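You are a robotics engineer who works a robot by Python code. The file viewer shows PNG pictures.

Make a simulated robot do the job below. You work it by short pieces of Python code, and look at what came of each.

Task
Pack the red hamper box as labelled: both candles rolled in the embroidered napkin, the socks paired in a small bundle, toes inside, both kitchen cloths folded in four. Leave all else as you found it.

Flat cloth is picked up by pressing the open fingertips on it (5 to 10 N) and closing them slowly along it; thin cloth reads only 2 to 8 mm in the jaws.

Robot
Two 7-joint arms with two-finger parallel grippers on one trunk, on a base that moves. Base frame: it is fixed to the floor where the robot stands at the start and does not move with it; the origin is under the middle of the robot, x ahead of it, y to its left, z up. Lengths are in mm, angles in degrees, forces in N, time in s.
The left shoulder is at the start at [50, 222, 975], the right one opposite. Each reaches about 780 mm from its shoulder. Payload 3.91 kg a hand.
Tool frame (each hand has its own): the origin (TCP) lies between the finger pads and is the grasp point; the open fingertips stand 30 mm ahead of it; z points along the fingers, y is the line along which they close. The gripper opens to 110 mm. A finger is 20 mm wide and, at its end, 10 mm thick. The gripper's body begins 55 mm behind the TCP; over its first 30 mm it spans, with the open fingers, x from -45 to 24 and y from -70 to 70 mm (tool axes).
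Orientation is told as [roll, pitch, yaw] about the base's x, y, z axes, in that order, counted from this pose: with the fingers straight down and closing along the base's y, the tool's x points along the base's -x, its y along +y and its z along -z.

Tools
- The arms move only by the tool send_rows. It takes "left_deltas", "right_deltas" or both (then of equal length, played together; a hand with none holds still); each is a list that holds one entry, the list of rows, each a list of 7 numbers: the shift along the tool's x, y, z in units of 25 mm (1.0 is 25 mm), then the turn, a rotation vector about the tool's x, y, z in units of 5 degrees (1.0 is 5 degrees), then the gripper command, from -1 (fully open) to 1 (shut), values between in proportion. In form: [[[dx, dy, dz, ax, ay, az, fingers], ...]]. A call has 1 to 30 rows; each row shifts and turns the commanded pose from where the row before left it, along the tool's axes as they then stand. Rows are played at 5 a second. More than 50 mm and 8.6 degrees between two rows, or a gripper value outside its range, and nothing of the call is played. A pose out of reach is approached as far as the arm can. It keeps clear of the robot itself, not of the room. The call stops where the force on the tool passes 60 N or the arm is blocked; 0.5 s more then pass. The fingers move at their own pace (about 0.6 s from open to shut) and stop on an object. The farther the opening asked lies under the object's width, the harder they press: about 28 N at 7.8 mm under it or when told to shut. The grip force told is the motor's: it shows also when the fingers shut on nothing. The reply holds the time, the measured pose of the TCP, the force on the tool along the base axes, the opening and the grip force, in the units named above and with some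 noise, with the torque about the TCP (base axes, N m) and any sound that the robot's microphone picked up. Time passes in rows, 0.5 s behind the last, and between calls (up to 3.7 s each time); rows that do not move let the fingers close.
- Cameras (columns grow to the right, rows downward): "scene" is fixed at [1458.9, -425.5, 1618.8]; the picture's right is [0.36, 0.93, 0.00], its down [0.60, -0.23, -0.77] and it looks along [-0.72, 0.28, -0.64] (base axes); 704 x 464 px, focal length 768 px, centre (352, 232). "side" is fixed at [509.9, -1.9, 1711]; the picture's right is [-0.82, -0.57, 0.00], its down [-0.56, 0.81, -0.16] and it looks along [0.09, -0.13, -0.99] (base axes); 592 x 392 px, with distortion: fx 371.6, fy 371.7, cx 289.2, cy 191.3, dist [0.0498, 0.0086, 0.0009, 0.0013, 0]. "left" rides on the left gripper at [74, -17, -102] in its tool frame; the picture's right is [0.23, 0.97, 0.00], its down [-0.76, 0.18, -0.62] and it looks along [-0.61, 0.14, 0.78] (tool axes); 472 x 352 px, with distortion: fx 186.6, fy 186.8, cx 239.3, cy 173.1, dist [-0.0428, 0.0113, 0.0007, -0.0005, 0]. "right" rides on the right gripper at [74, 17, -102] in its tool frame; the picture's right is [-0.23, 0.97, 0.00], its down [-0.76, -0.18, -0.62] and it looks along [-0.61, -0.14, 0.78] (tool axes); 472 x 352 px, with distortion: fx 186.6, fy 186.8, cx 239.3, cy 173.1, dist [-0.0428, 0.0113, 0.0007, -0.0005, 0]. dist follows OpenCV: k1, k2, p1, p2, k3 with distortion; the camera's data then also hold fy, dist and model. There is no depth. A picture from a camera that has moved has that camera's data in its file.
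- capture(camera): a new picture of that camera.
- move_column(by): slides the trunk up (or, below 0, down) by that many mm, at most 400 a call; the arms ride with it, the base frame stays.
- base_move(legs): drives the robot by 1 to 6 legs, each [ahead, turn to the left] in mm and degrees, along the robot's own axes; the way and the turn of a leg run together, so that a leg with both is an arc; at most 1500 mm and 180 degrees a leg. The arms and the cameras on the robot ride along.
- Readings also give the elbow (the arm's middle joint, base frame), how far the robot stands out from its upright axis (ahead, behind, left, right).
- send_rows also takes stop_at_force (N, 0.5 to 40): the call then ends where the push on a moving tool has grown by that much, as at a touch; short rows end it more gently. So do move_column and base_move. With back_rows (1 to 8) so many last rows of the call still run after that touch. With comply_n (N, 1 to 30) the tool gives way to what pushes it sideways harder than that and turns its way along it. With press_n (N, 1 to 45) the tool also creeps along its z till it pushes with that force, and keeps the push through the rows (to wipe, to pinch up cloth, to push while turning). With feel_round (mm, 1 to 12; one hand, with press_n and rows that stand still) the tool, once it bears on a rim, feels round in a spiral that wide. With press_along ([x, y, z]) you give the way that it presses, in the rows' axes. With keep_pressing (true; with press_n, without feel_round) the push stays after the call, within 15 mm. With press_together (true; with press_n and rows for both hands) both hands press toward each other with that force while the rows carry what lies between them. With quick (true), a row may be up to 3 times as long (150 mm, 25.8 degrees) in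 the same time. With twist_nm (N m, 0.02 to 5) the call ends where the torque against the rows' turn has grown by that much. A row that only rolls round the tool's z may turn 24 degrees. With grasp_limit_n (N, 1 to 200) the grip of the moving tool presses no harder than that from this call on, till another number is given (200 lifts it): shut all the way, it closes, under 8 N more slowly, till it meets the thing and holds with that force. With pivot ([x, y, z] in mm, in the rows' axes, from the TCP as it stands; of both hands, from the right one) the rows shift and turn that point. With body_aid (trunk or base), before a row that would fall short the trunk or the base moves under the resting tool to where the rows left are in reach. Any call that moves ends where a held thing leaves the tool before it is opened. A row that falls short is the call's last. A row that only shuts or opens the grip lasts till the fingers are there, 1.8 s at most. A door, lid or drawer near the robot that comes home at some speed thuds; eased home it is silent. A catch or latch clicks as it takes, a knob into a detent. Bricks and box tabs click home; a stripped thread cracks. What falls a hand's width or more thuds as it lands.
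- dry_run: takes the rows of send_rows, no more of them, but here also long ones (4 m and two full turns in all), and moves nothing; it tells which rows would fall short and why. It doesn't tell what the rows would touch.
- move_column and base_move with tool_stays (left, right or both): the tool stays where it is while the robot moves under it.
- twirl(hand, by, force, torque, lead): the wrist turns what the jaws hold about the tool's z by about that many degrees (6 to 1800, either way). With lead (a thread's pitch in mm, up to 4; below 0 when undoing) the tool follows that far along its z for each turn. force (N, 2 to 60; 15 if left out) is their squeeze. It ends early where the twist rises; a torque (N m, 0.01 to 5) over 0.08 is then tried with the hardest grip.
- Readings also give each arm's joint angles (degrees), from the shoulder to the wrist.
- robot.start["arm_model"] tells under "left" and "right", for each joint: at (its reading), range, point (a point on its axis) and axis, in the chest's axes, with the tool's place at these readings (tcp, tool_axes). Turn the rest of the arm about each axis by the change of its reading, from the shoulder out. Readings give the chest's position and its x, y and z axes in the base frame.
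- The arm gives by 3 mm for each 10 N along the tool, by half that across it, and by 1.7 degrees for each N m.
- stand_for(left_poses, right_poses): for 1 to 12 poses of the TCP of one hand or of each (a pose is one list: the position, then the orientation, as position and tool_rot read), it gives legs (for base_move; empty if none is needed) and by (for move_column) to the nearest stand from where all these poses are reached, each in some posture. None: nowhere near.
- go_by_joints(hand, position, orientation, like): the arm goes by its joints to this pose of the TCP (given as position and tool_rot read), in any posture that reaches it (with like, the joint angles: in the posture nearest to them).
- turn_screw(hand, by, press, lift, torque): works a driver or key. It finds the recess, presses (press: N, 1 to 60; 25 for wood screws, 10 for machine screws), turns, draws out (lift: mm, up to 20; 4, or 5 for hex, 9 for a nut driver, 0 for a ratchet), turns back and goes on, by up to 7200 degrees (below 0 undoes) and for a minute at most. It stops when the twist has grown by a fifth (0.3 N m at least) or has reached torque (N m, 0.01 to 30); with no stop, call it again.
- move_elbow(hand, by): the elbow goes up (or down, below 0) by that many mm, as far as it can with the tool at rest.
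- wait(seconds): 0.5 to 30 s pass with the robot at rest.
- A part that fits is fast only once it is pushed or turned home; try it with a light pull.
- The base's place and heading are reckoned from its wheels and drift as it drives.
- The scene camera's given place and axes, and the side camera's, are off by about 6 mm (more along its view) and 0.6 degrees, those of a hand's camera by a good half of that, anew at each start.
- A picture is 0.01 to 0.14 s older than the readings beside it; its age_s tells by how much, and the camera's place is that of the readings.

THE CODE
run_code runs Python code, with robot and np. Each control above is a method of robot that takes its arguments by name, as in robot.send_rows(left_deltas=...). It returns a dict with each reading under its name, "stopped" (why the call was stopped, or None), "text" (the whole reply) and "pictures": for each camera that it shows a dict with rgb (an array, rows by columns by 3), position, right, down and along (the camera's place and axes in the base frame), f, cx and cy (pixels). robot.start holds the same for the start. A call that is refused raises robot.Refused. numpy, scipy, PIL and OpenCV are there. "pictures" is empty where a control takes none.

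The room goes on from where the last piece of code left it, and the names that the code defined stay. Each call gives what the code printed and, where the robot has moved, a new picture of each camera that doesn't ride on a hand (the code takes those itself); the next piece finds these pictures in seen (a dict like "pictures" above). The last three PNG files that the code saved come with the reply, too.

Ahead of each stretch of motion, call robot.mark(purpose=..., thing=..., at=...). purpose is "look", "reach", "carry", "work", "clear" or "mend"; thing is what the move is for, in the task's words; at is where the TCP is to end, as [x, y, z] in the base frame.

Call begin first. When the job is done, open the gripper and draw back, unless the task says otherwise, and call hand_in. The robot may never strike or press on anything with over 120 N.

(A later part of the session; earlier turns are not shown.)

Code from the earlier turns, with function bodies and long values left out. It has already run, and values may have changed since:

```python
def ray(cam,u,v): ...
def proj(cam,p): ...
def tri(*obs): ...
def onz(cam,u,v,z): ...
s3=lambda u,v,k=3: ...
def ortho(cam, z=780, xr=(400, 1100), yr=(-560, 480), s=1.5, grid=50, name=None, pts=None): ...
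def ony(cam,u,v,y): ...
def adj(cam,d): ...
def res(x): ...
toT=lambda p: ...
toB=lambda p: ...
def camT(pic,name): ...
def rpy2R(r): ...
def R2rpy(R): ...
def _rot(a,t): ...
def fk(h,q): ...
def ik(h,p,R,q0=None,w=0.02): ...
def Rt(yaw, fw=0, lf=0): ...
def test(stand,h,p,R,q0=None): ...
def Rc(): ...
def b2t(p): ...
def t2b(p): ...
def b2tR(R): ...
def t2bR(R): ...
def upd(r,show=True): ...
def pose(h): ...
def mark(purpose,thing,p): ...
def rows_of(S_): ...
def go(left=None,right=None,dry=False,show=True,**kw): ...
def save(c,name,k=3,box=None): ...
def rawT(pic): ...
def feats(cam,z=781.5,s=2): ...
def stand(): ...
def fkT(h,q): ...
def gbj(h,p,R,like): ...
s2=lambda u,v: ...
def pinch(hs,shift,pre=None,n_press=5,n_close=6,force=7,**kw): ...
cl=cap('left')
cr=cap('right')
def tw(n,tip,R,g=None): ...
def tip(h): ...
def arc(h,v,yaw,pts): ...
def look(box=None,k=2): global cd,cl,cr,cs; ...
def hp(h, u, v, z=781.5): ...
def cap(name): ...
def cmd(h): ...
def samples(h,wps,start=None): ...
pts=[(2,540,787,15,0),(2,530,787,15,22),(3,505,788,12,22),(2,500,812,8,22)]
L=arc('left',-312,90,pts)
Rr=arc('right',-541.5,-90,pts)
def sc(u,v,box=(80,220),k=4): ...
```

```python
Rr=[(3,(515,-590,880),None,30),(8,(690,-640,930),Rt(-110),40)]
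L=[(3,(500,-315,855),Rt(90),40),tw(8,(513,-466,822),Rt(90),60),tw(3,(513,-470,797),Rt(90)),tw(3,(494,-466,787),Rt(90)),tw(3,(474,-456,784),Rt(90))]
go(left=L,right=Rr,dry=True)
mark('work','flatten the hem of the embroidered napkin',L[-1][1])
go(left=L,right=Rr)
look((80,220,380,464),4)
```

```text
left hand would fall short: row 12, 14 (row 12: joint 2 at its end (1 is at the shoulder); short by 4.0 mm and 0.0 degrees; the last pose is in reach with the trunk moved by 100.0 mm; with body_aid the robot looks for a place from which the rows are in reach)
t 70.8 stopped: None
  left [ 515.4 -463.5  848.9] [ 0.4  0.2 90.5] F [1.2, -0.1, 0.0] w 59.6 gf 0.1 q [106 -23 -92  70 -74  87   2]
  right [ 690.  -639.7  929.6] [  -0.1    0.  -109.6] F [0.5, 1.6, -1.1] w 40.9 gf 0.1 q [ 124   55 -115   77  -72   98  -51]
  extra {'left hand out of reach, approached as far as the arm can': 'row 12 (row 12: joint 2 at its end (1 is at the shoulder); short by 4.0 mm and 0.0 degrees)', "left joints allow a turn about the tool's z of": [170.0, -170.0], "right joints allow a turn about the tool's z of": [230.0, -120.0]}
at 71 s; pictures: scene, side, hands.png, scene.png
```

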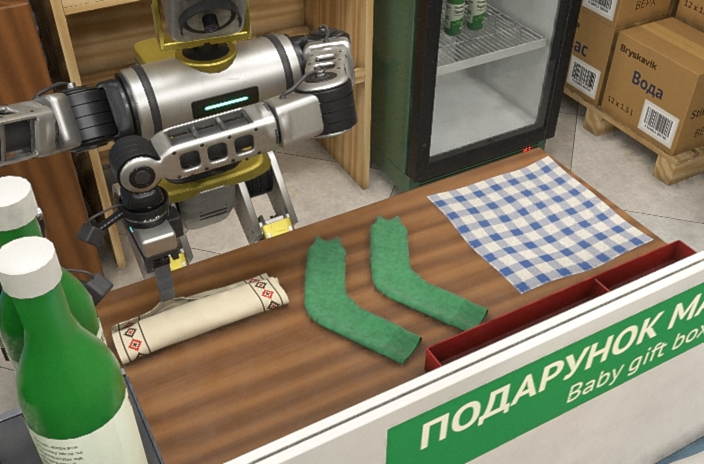

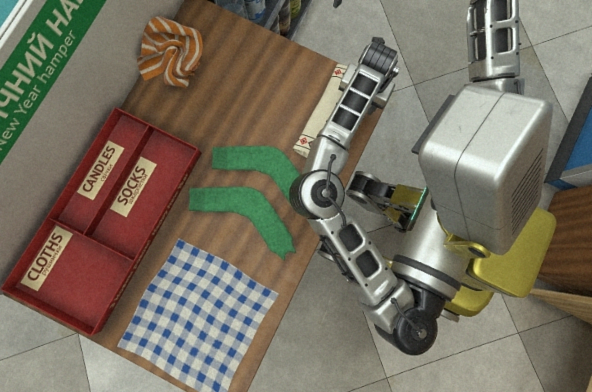

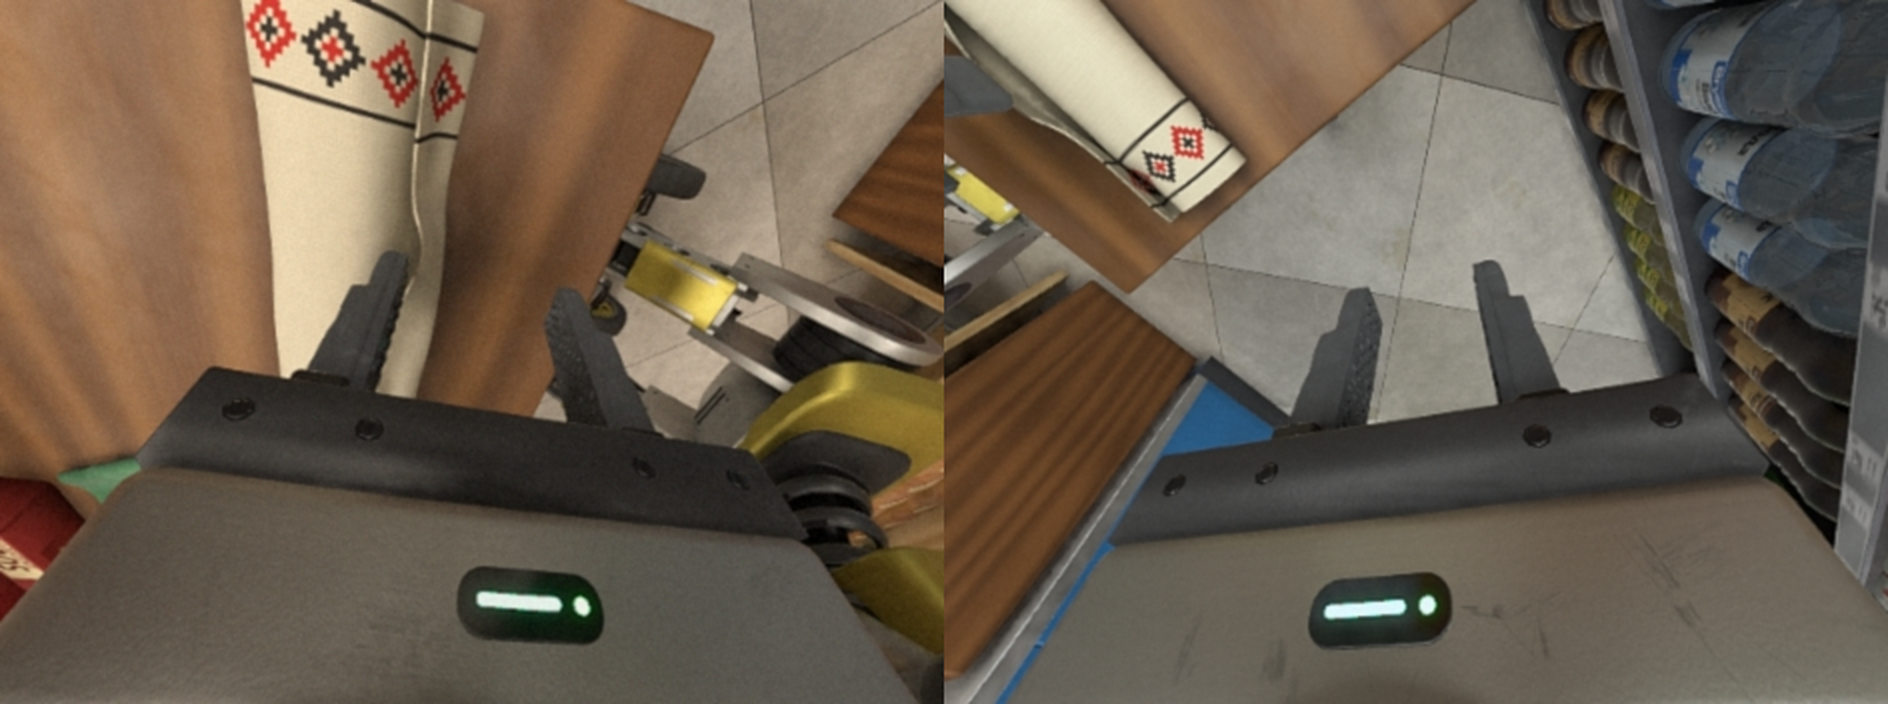

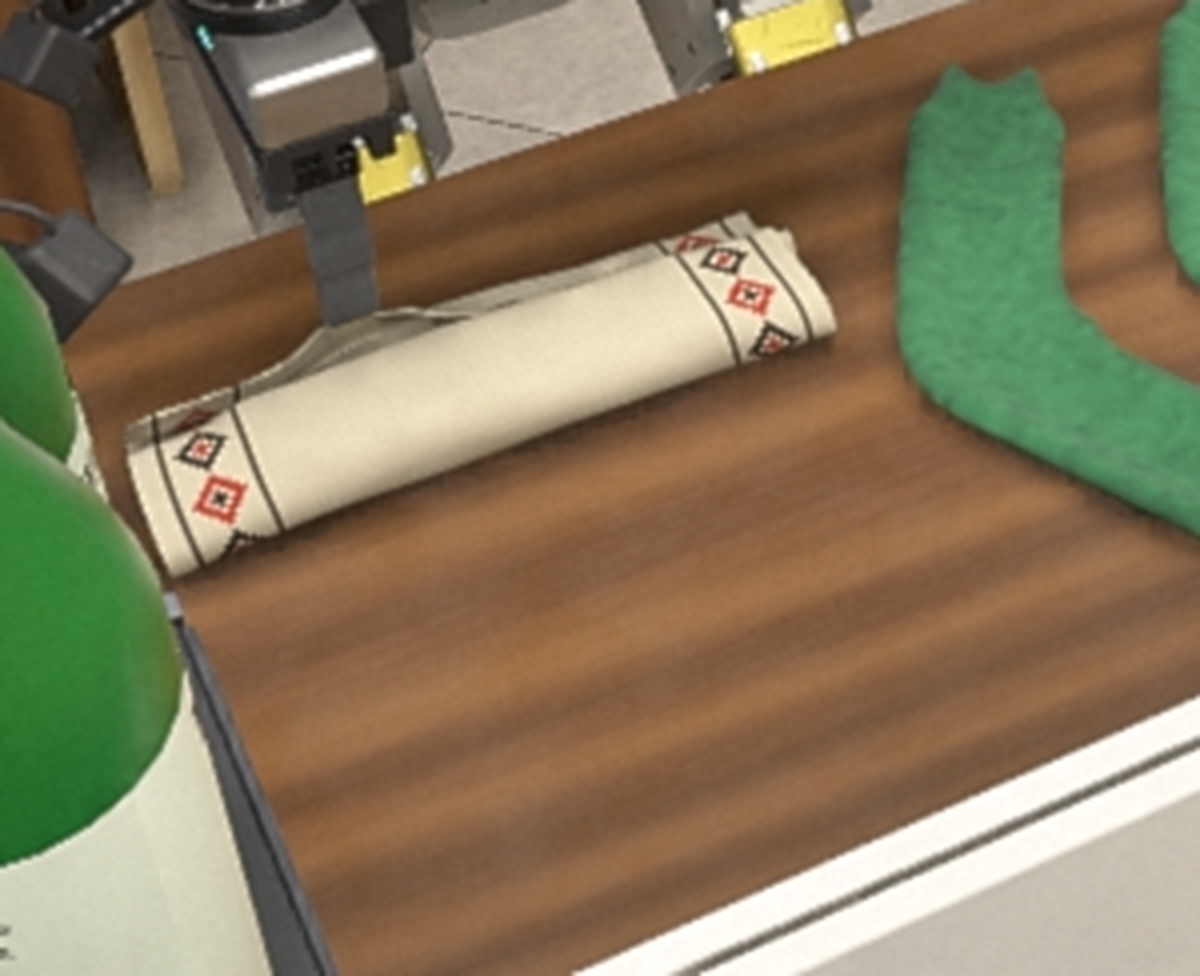

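```python
_go=go
def go(left=None,right=None,dry=False,force=False,**kw):
    Sm={h:samples(h,w) for h,w in(('left',left),('right',right)) if w is not None}
    rows={h:rows_of(s) for h,s in Sm.items()};n=max(len(r) for r in rows.values())
    for h in rows: rows[h]+=[[0,0,0,0,0,0,rows[h][-1][6]]]*(n-len(rows[h]))
    t=robot.dry_run(**{h+'_deltas':[r] for h,r in rows.items()})['text']
    if dry: print(t);return
    if 'every row is in reach' not in t and not force: raise RuntimeError(t)
    return _go(left=left,right=right,**kw)
RL=Rt(90,0,-15)
print(RL[:,2])
L=[tw(3,(513,-468,815),RL,60),tw(3,(513,-470,798),RL),tw(3,(494,-466,789),RL),tw(3,(474,-456,786),RL)]
mark('work','flatten the hem of the embroidered napkin',L[-1][1])
go(left=L)
look((80,220,380,464),4)
```

```text
[ 0.         -0.25881905 -0.96592583]
t 73.4 stopped: None
  left [ 473.7 -448.4  814.6] [-0.3 14.9 90. ] F [1.6, -1.2, 1.2] w 59.6 gf 0.0 q [101 -12 -94  96 -84  69  17]
  right [ 689.9 -639.9  929.7] [   0.     0.  -109.6] F [0.6, 1.8, -1.0] w 40.9 gf 0.0 q [ 125   55 -115   77  -72   98  -51]
  extra {"left joints allow a turn about the tool's z of": [190.0, -160.0]}
at 74 s; pictures: scene, side, hands.png, scene.png
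```

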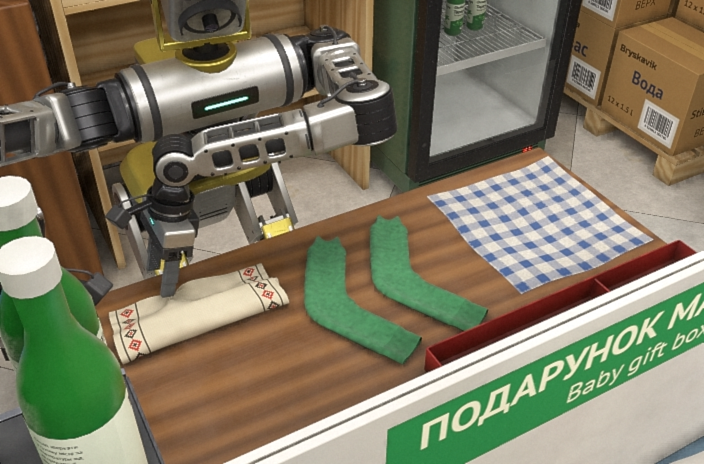

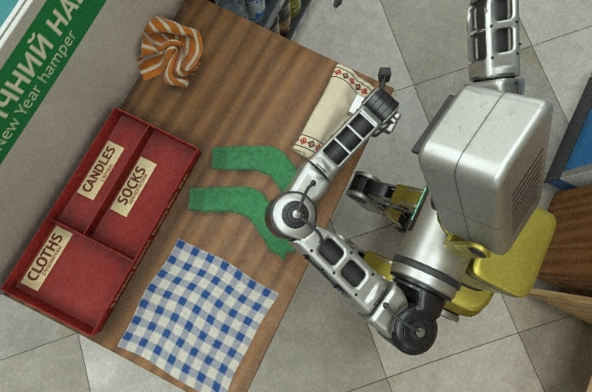

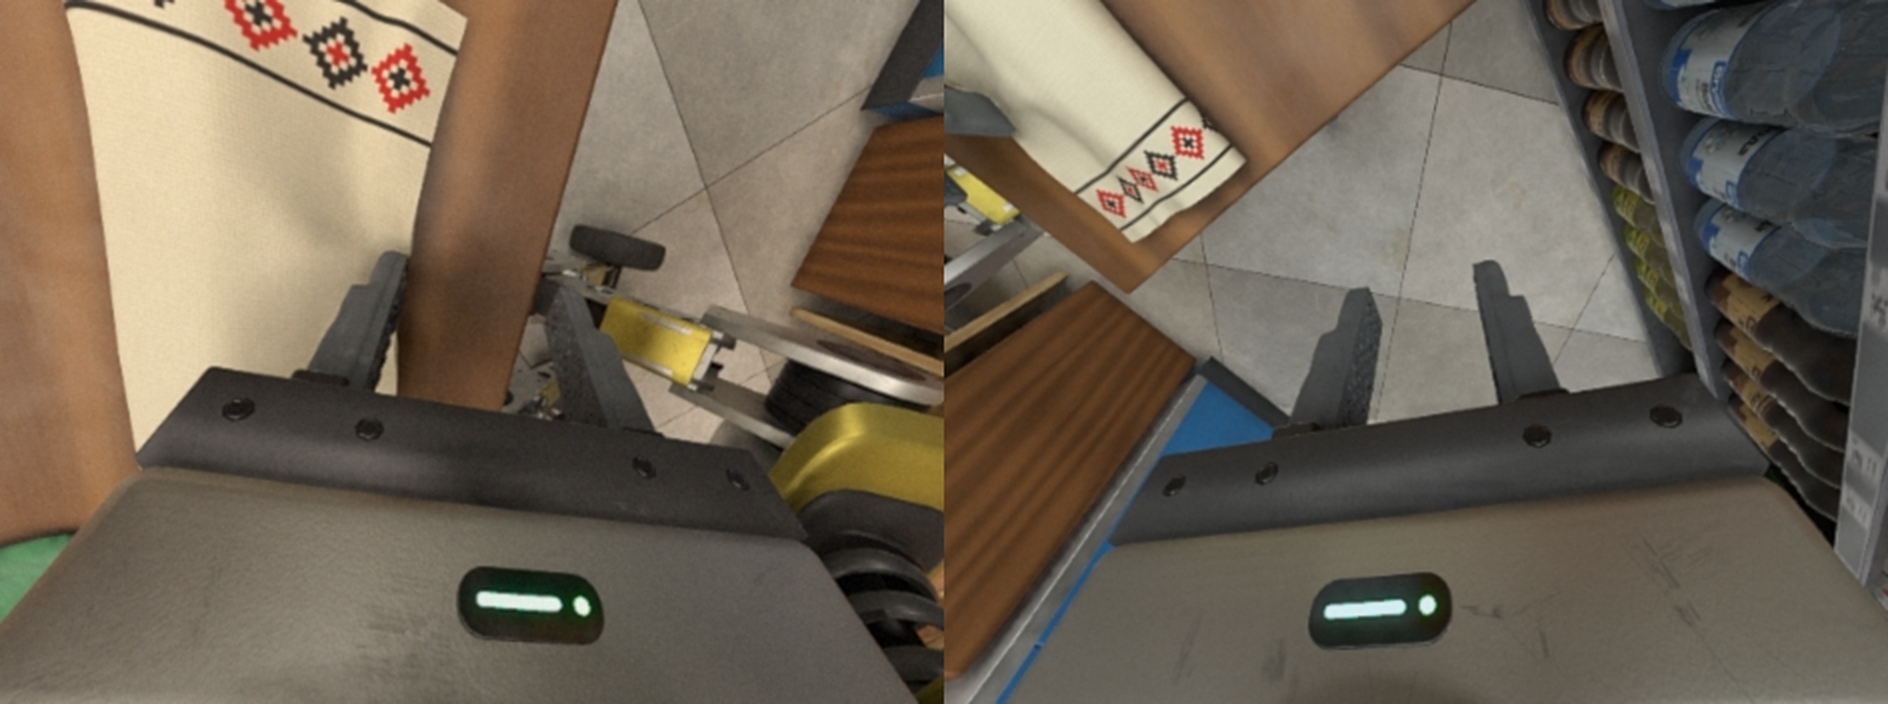

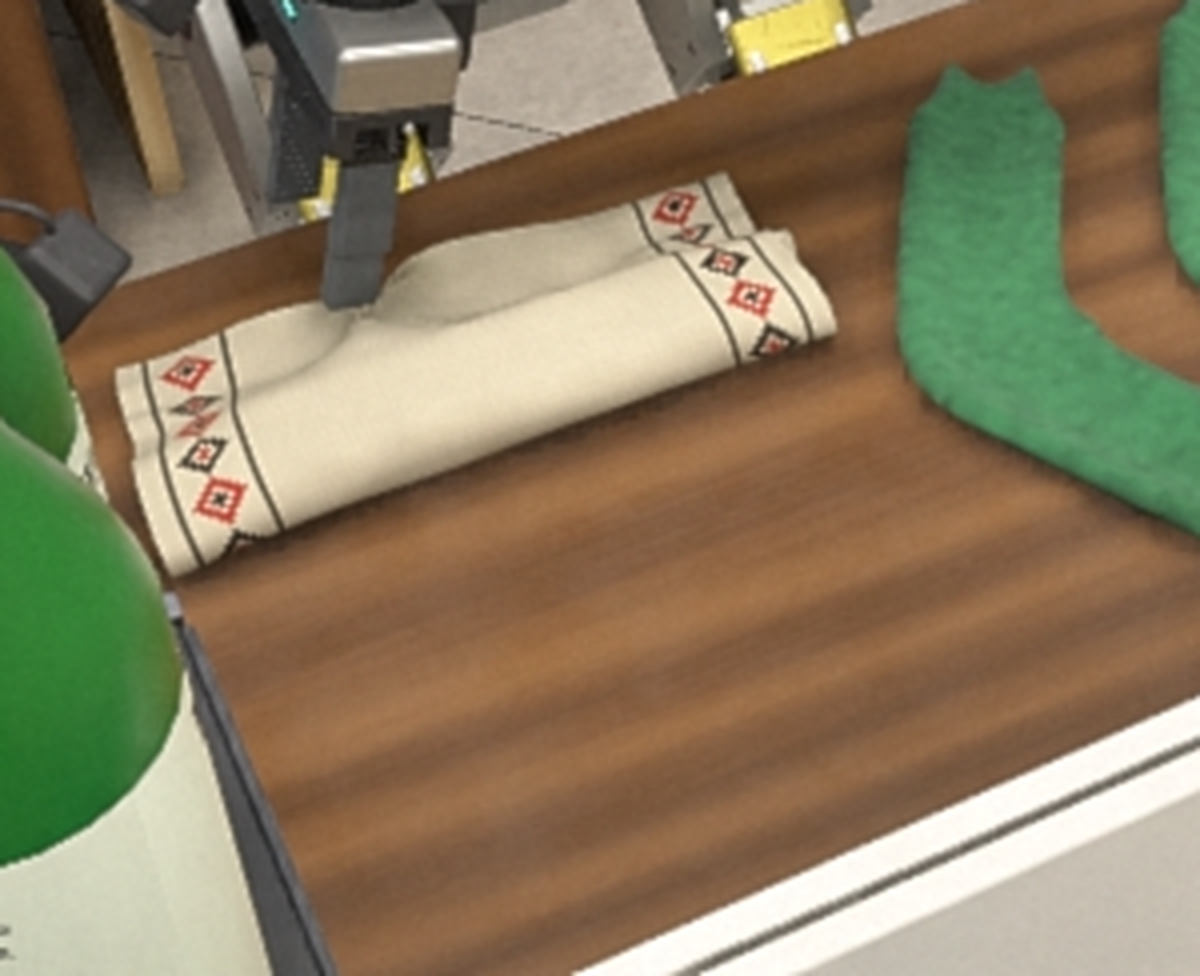

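```python
print('wheel',hp('left',572,238,50).round(),hp('left',665,258,50).round(),hp('left',600,225,50).round())
L=[tw(3,(490,-450,818),RL,66),tw(5,(578,-427,826),Rt(90),78),tw(4,(582,-426,786),Rt(90),78)]
mark('reach','candles rolled in the embroidered napkin',L[-1][1])
go(left=L)
look((80,220,380,464),4)
```

```text
wheel [ 205. -436.   50.] [ -35. -442.   50.] [ 150. -479.   50.]
t 76.3 stopped: None
  left [ 582.  -426.3  815.2] [ 0.3  0.  89.6] F [0.8, -0.1, 0.3] w 77.7 gf 0.0 q [100 -17 -96  67 -77  85  -8]
  right [ 689.9 -639.9  929.7] [   0.     0.  -109.6] F [0.8, 1.9, -1.3] w 40.9 gf 0.1 q [ 125   55 -115   77  -72   98  -51]
  extra {"left joints allow a turn about the tool's z of": [160.0, -180.0]}
at 76 s; pictures: scene, side, hands.png, scene.png
```

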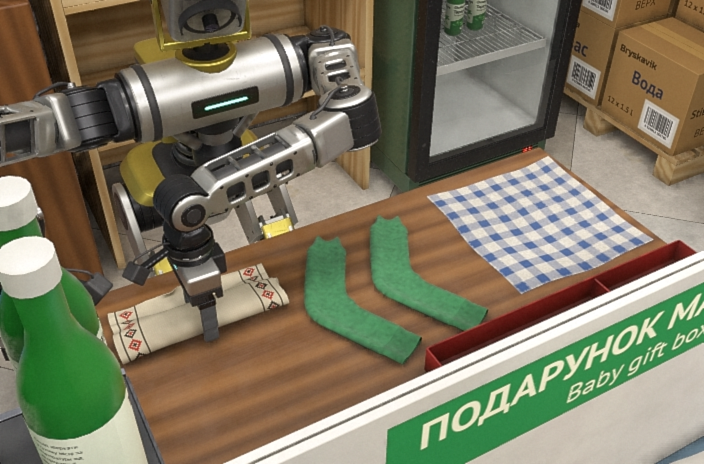

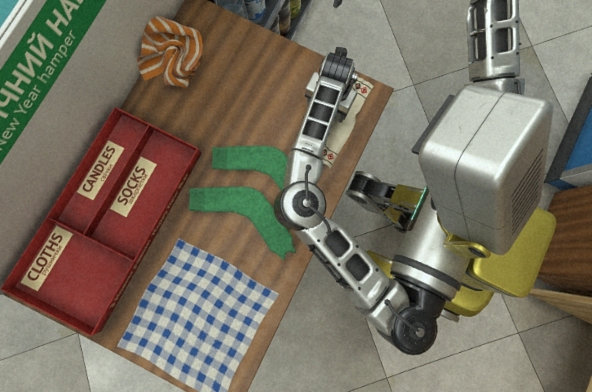

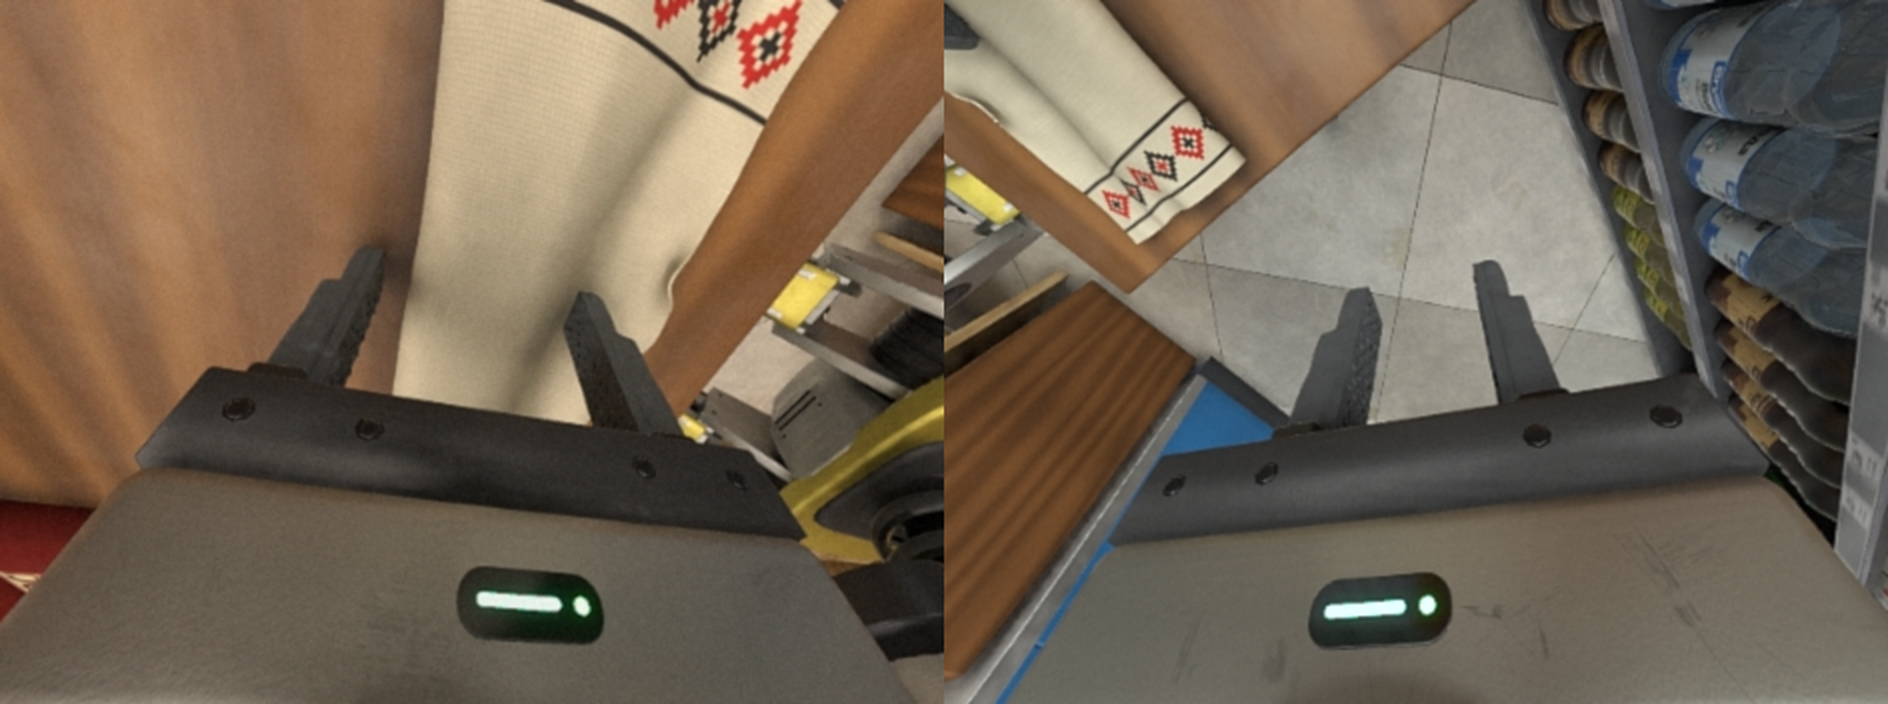

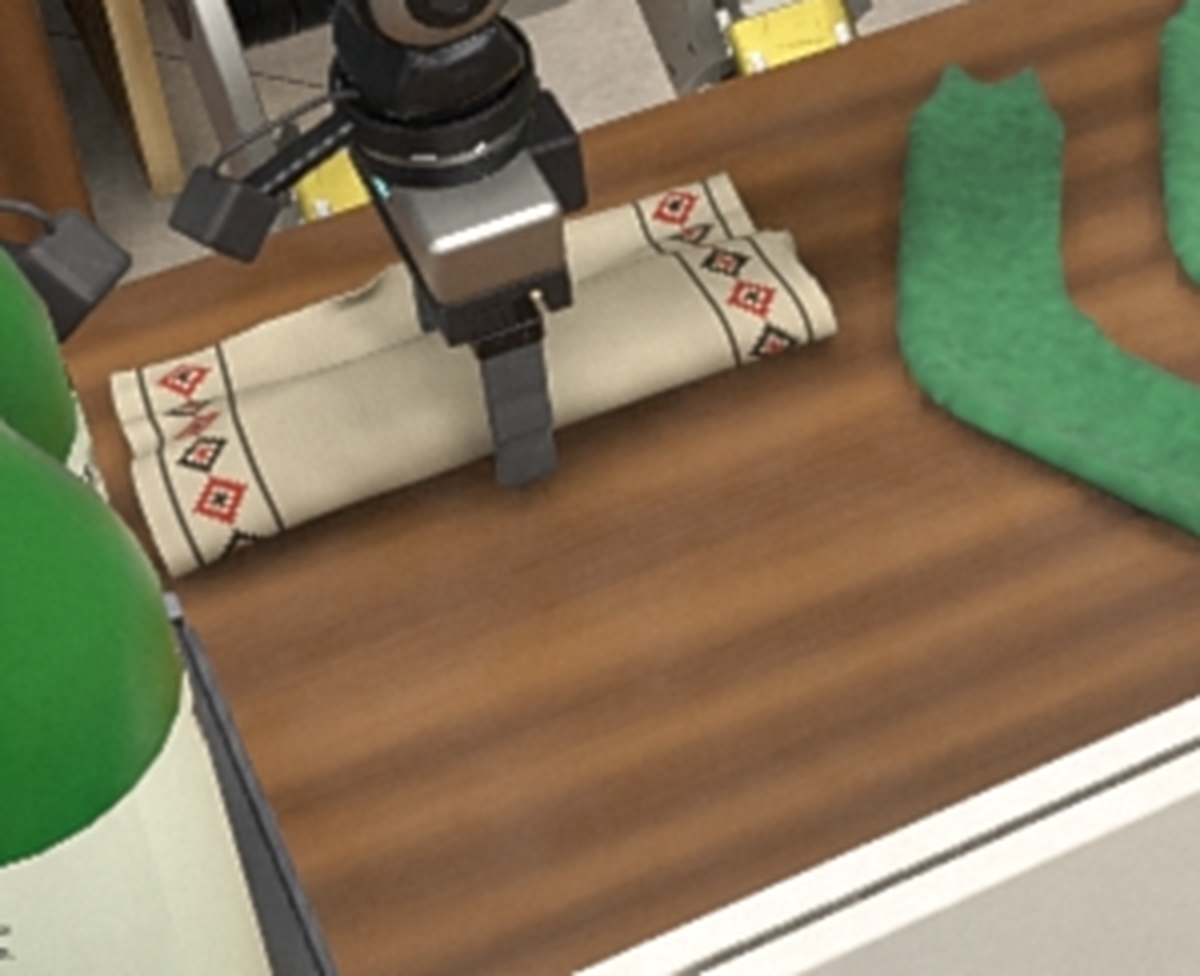

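```python
mark('reach','candles rolled in the embroidered napkin',(583,-426,815))
go(left=[(4,(583,-426,815),None,56),(3,None,None,30),(2,None,None,0)],grasp_limit_n=11)
look((80,220,380,464),4)
```

```text
t 79.3 stopped: None
  left [ 582.3 -425.9  816. ] [ 0.   0.3 89.6] F [1.0, -0.4, -0.1] w 50.2 gf 9.9 q [101 -17 -96  68 -77  85  -8]
  right [ 689.9 -639.9  929.7] [   0.     0.  -109.6] F [0.8, 2.0, -1.3] w 40.9 gf 0.1 q [ 125   55 -115   77  -72   98  -51]
  extra {'left_mean force': [0.9, -0.31, -0.41], 'right_mean force': [0.75, 1.95, -1.31], "left joints allow a turn about the tool's z of": [160.0, -180.0]}
at 79 s; pictures: scene, side, hands.png, scene.png
```

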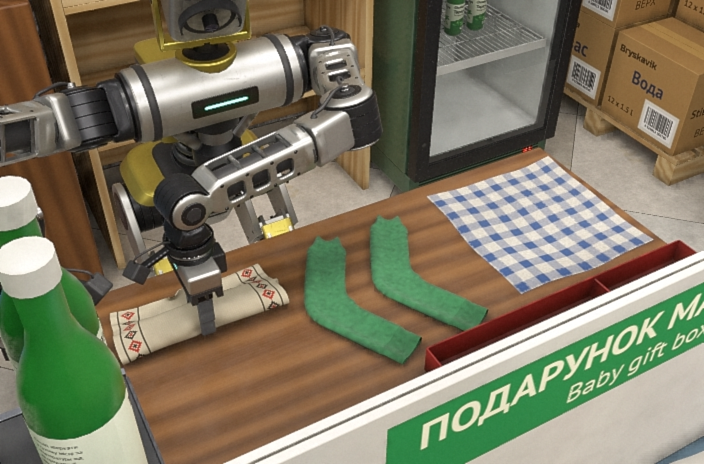

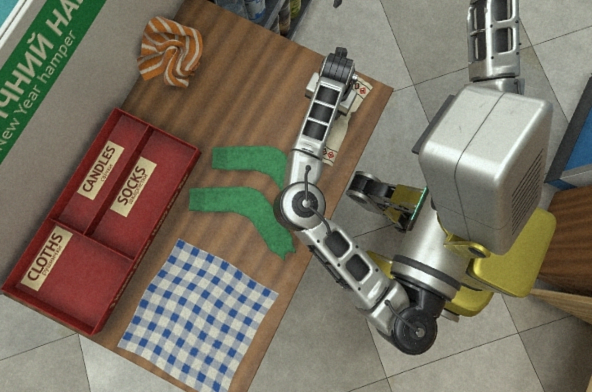

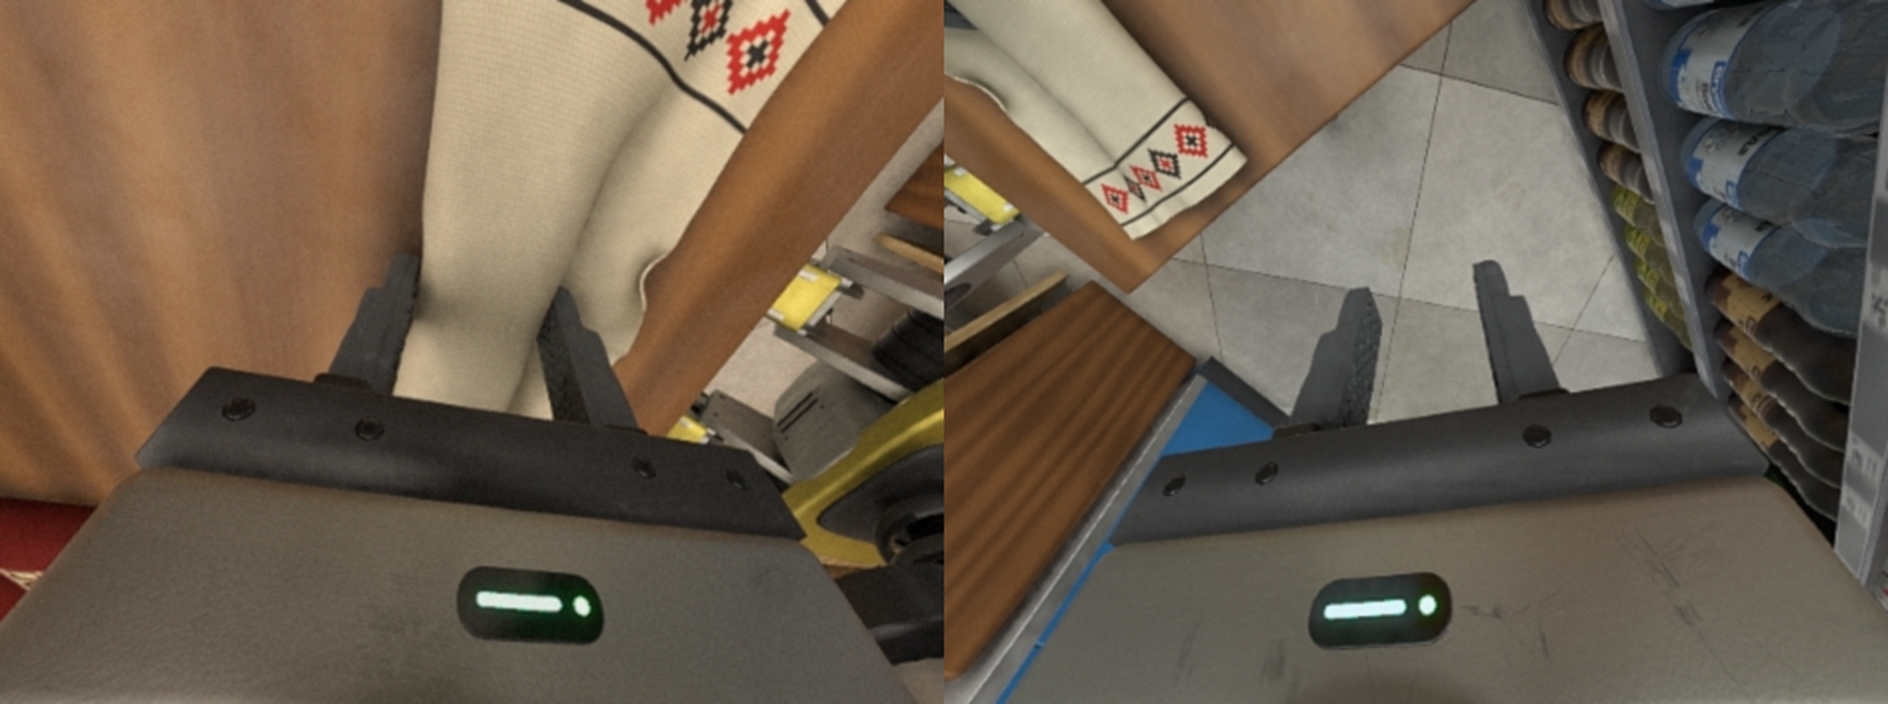

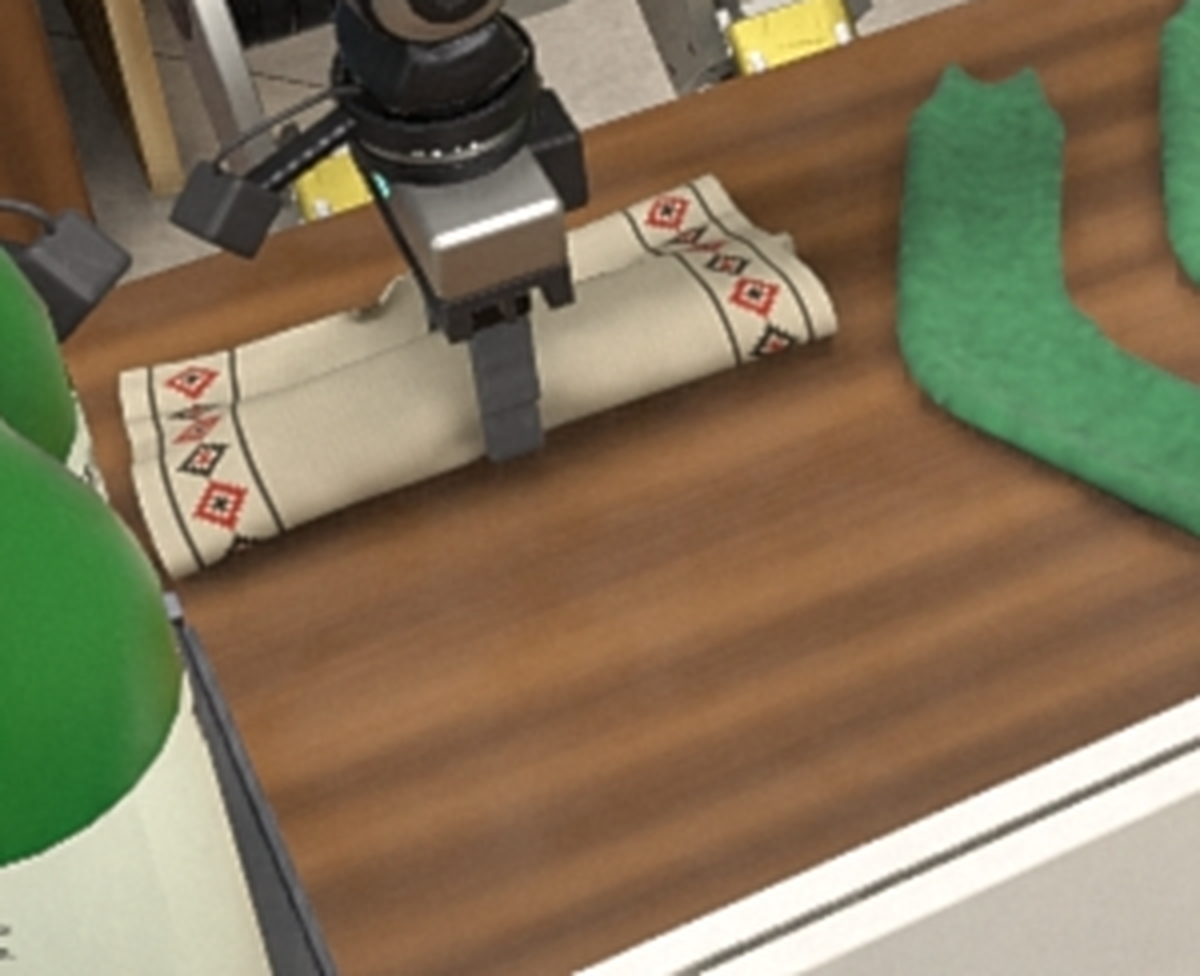

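```python
L=[tw(4,(585,-424,835),Rt(90),0),tw(4,(605,-370,885),Rt(90,5)),tw(11,(760,-50,900),Rt(90,30))]
mark('carry','candles rolled in the embroidered napkin',L[-1][1])
go(left=L)
look((250,130,650,400),3)
```

```text
t 83.6 stopped: None
  left [744.3 -49.3 927.3] [-30.   -0.2  90.3] F [-0.6, -0.8, -1.9] w 47.5 gf 10.2 q [110  46 -96  98 -98  78 -37]
  right [ 689.9 -639.9  929.6] [   0.     0.  -109.6] F [0.7, 1.8, -1.6] w 40.9 gf 0.0 q [ 124   55 -115   77  -72   98  -51]
  extra {"left joints allow a turn about the tool's z of": [130.0, -210.0]}
at 84 s; pictures: scene, side, hands.png, scene.png
```

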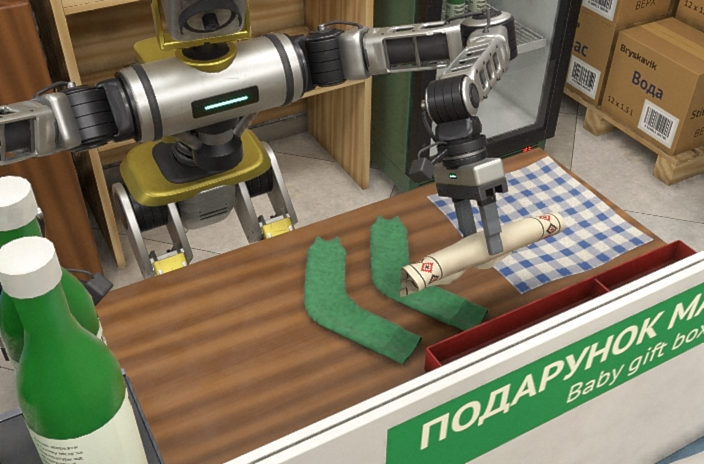

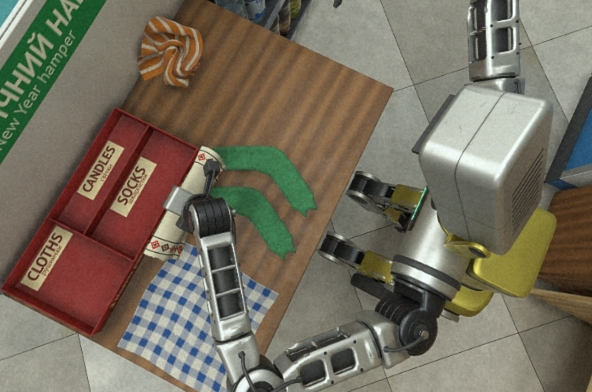

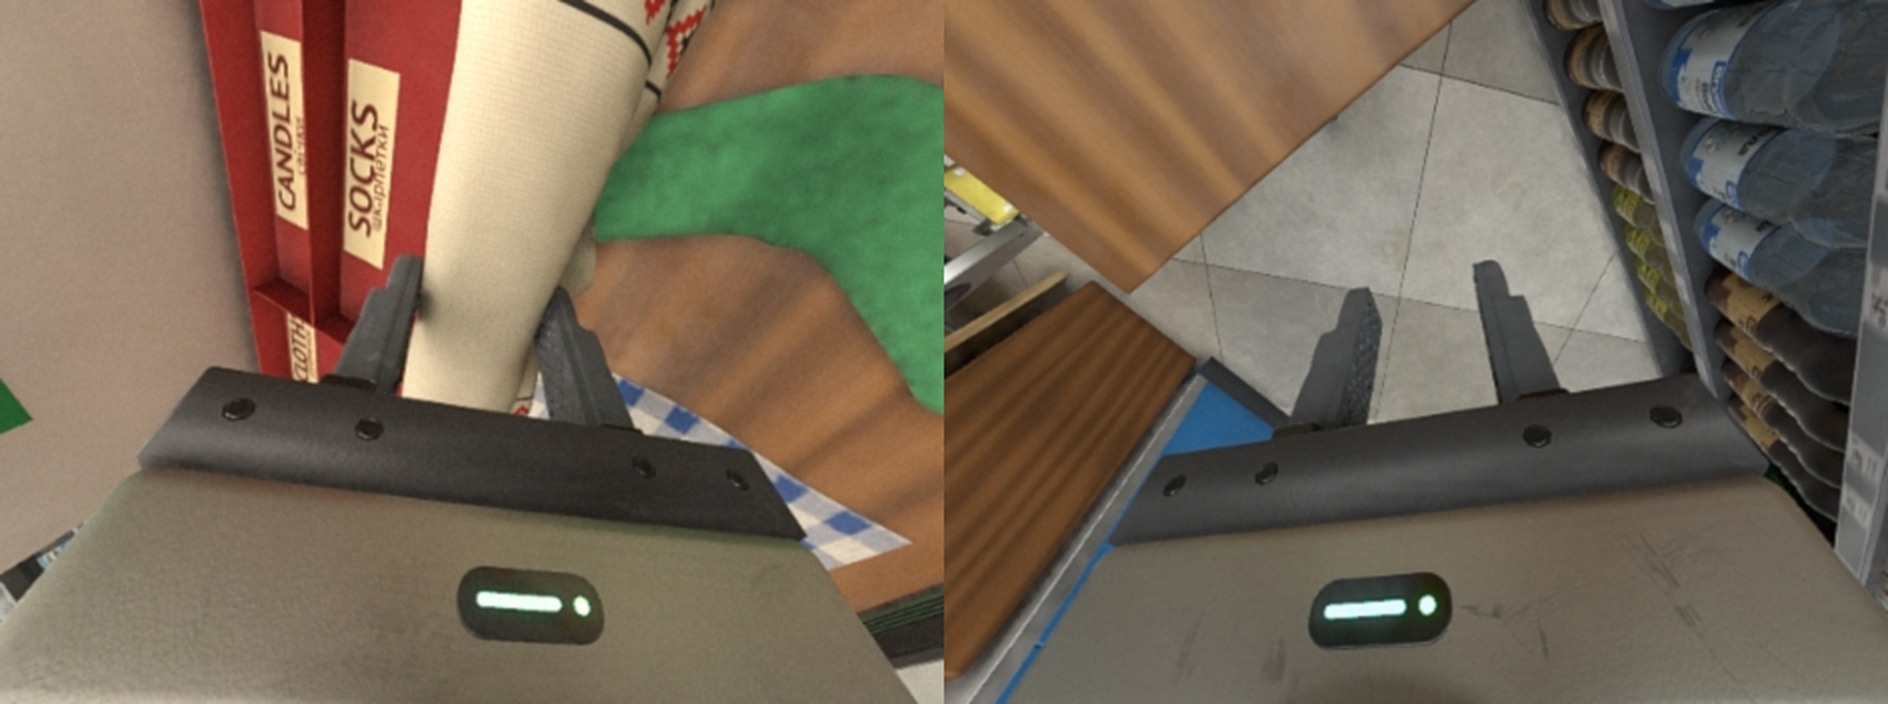

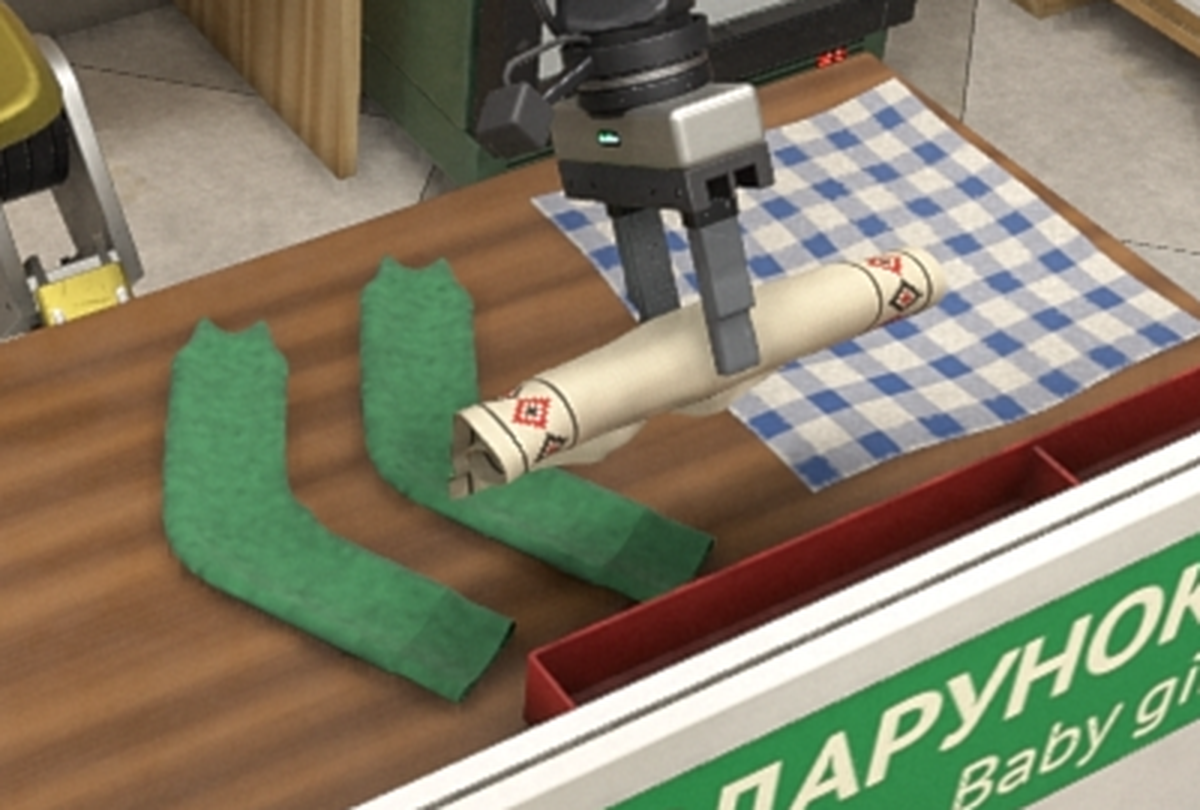

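```python
cl_a=cl
mark('carry','candles rolled in the embroidered napkin',(872,-50,927))
upd(robot.base_move(legs=[[128,0]]))
print(stand())
look((250,130,650,400),3)
```

```text
t 88.9 stopped: None
  left [869.3 -49.  927.5] [-30.   -0.2  90.3] F [-0.4, 1.3, -1.9] w 47.5 gf 9.9 q [110  46 -96  98 -98  79 -37]
  right [ 814.6 -639.1  929.8] [   0.     0.  -109.7] F [0.7, 0.8, -0.1] w 40.9 gf 0.1 q [ 124   55 -115   77  -72   98  -51]
(np.float64(327.9192831686907), np.float64(-261.92623877691443), np.float64(0.5406363049299646), np.float64(975.7))
at 89 s; pictures: scene, side, hands.png, scene.png
```

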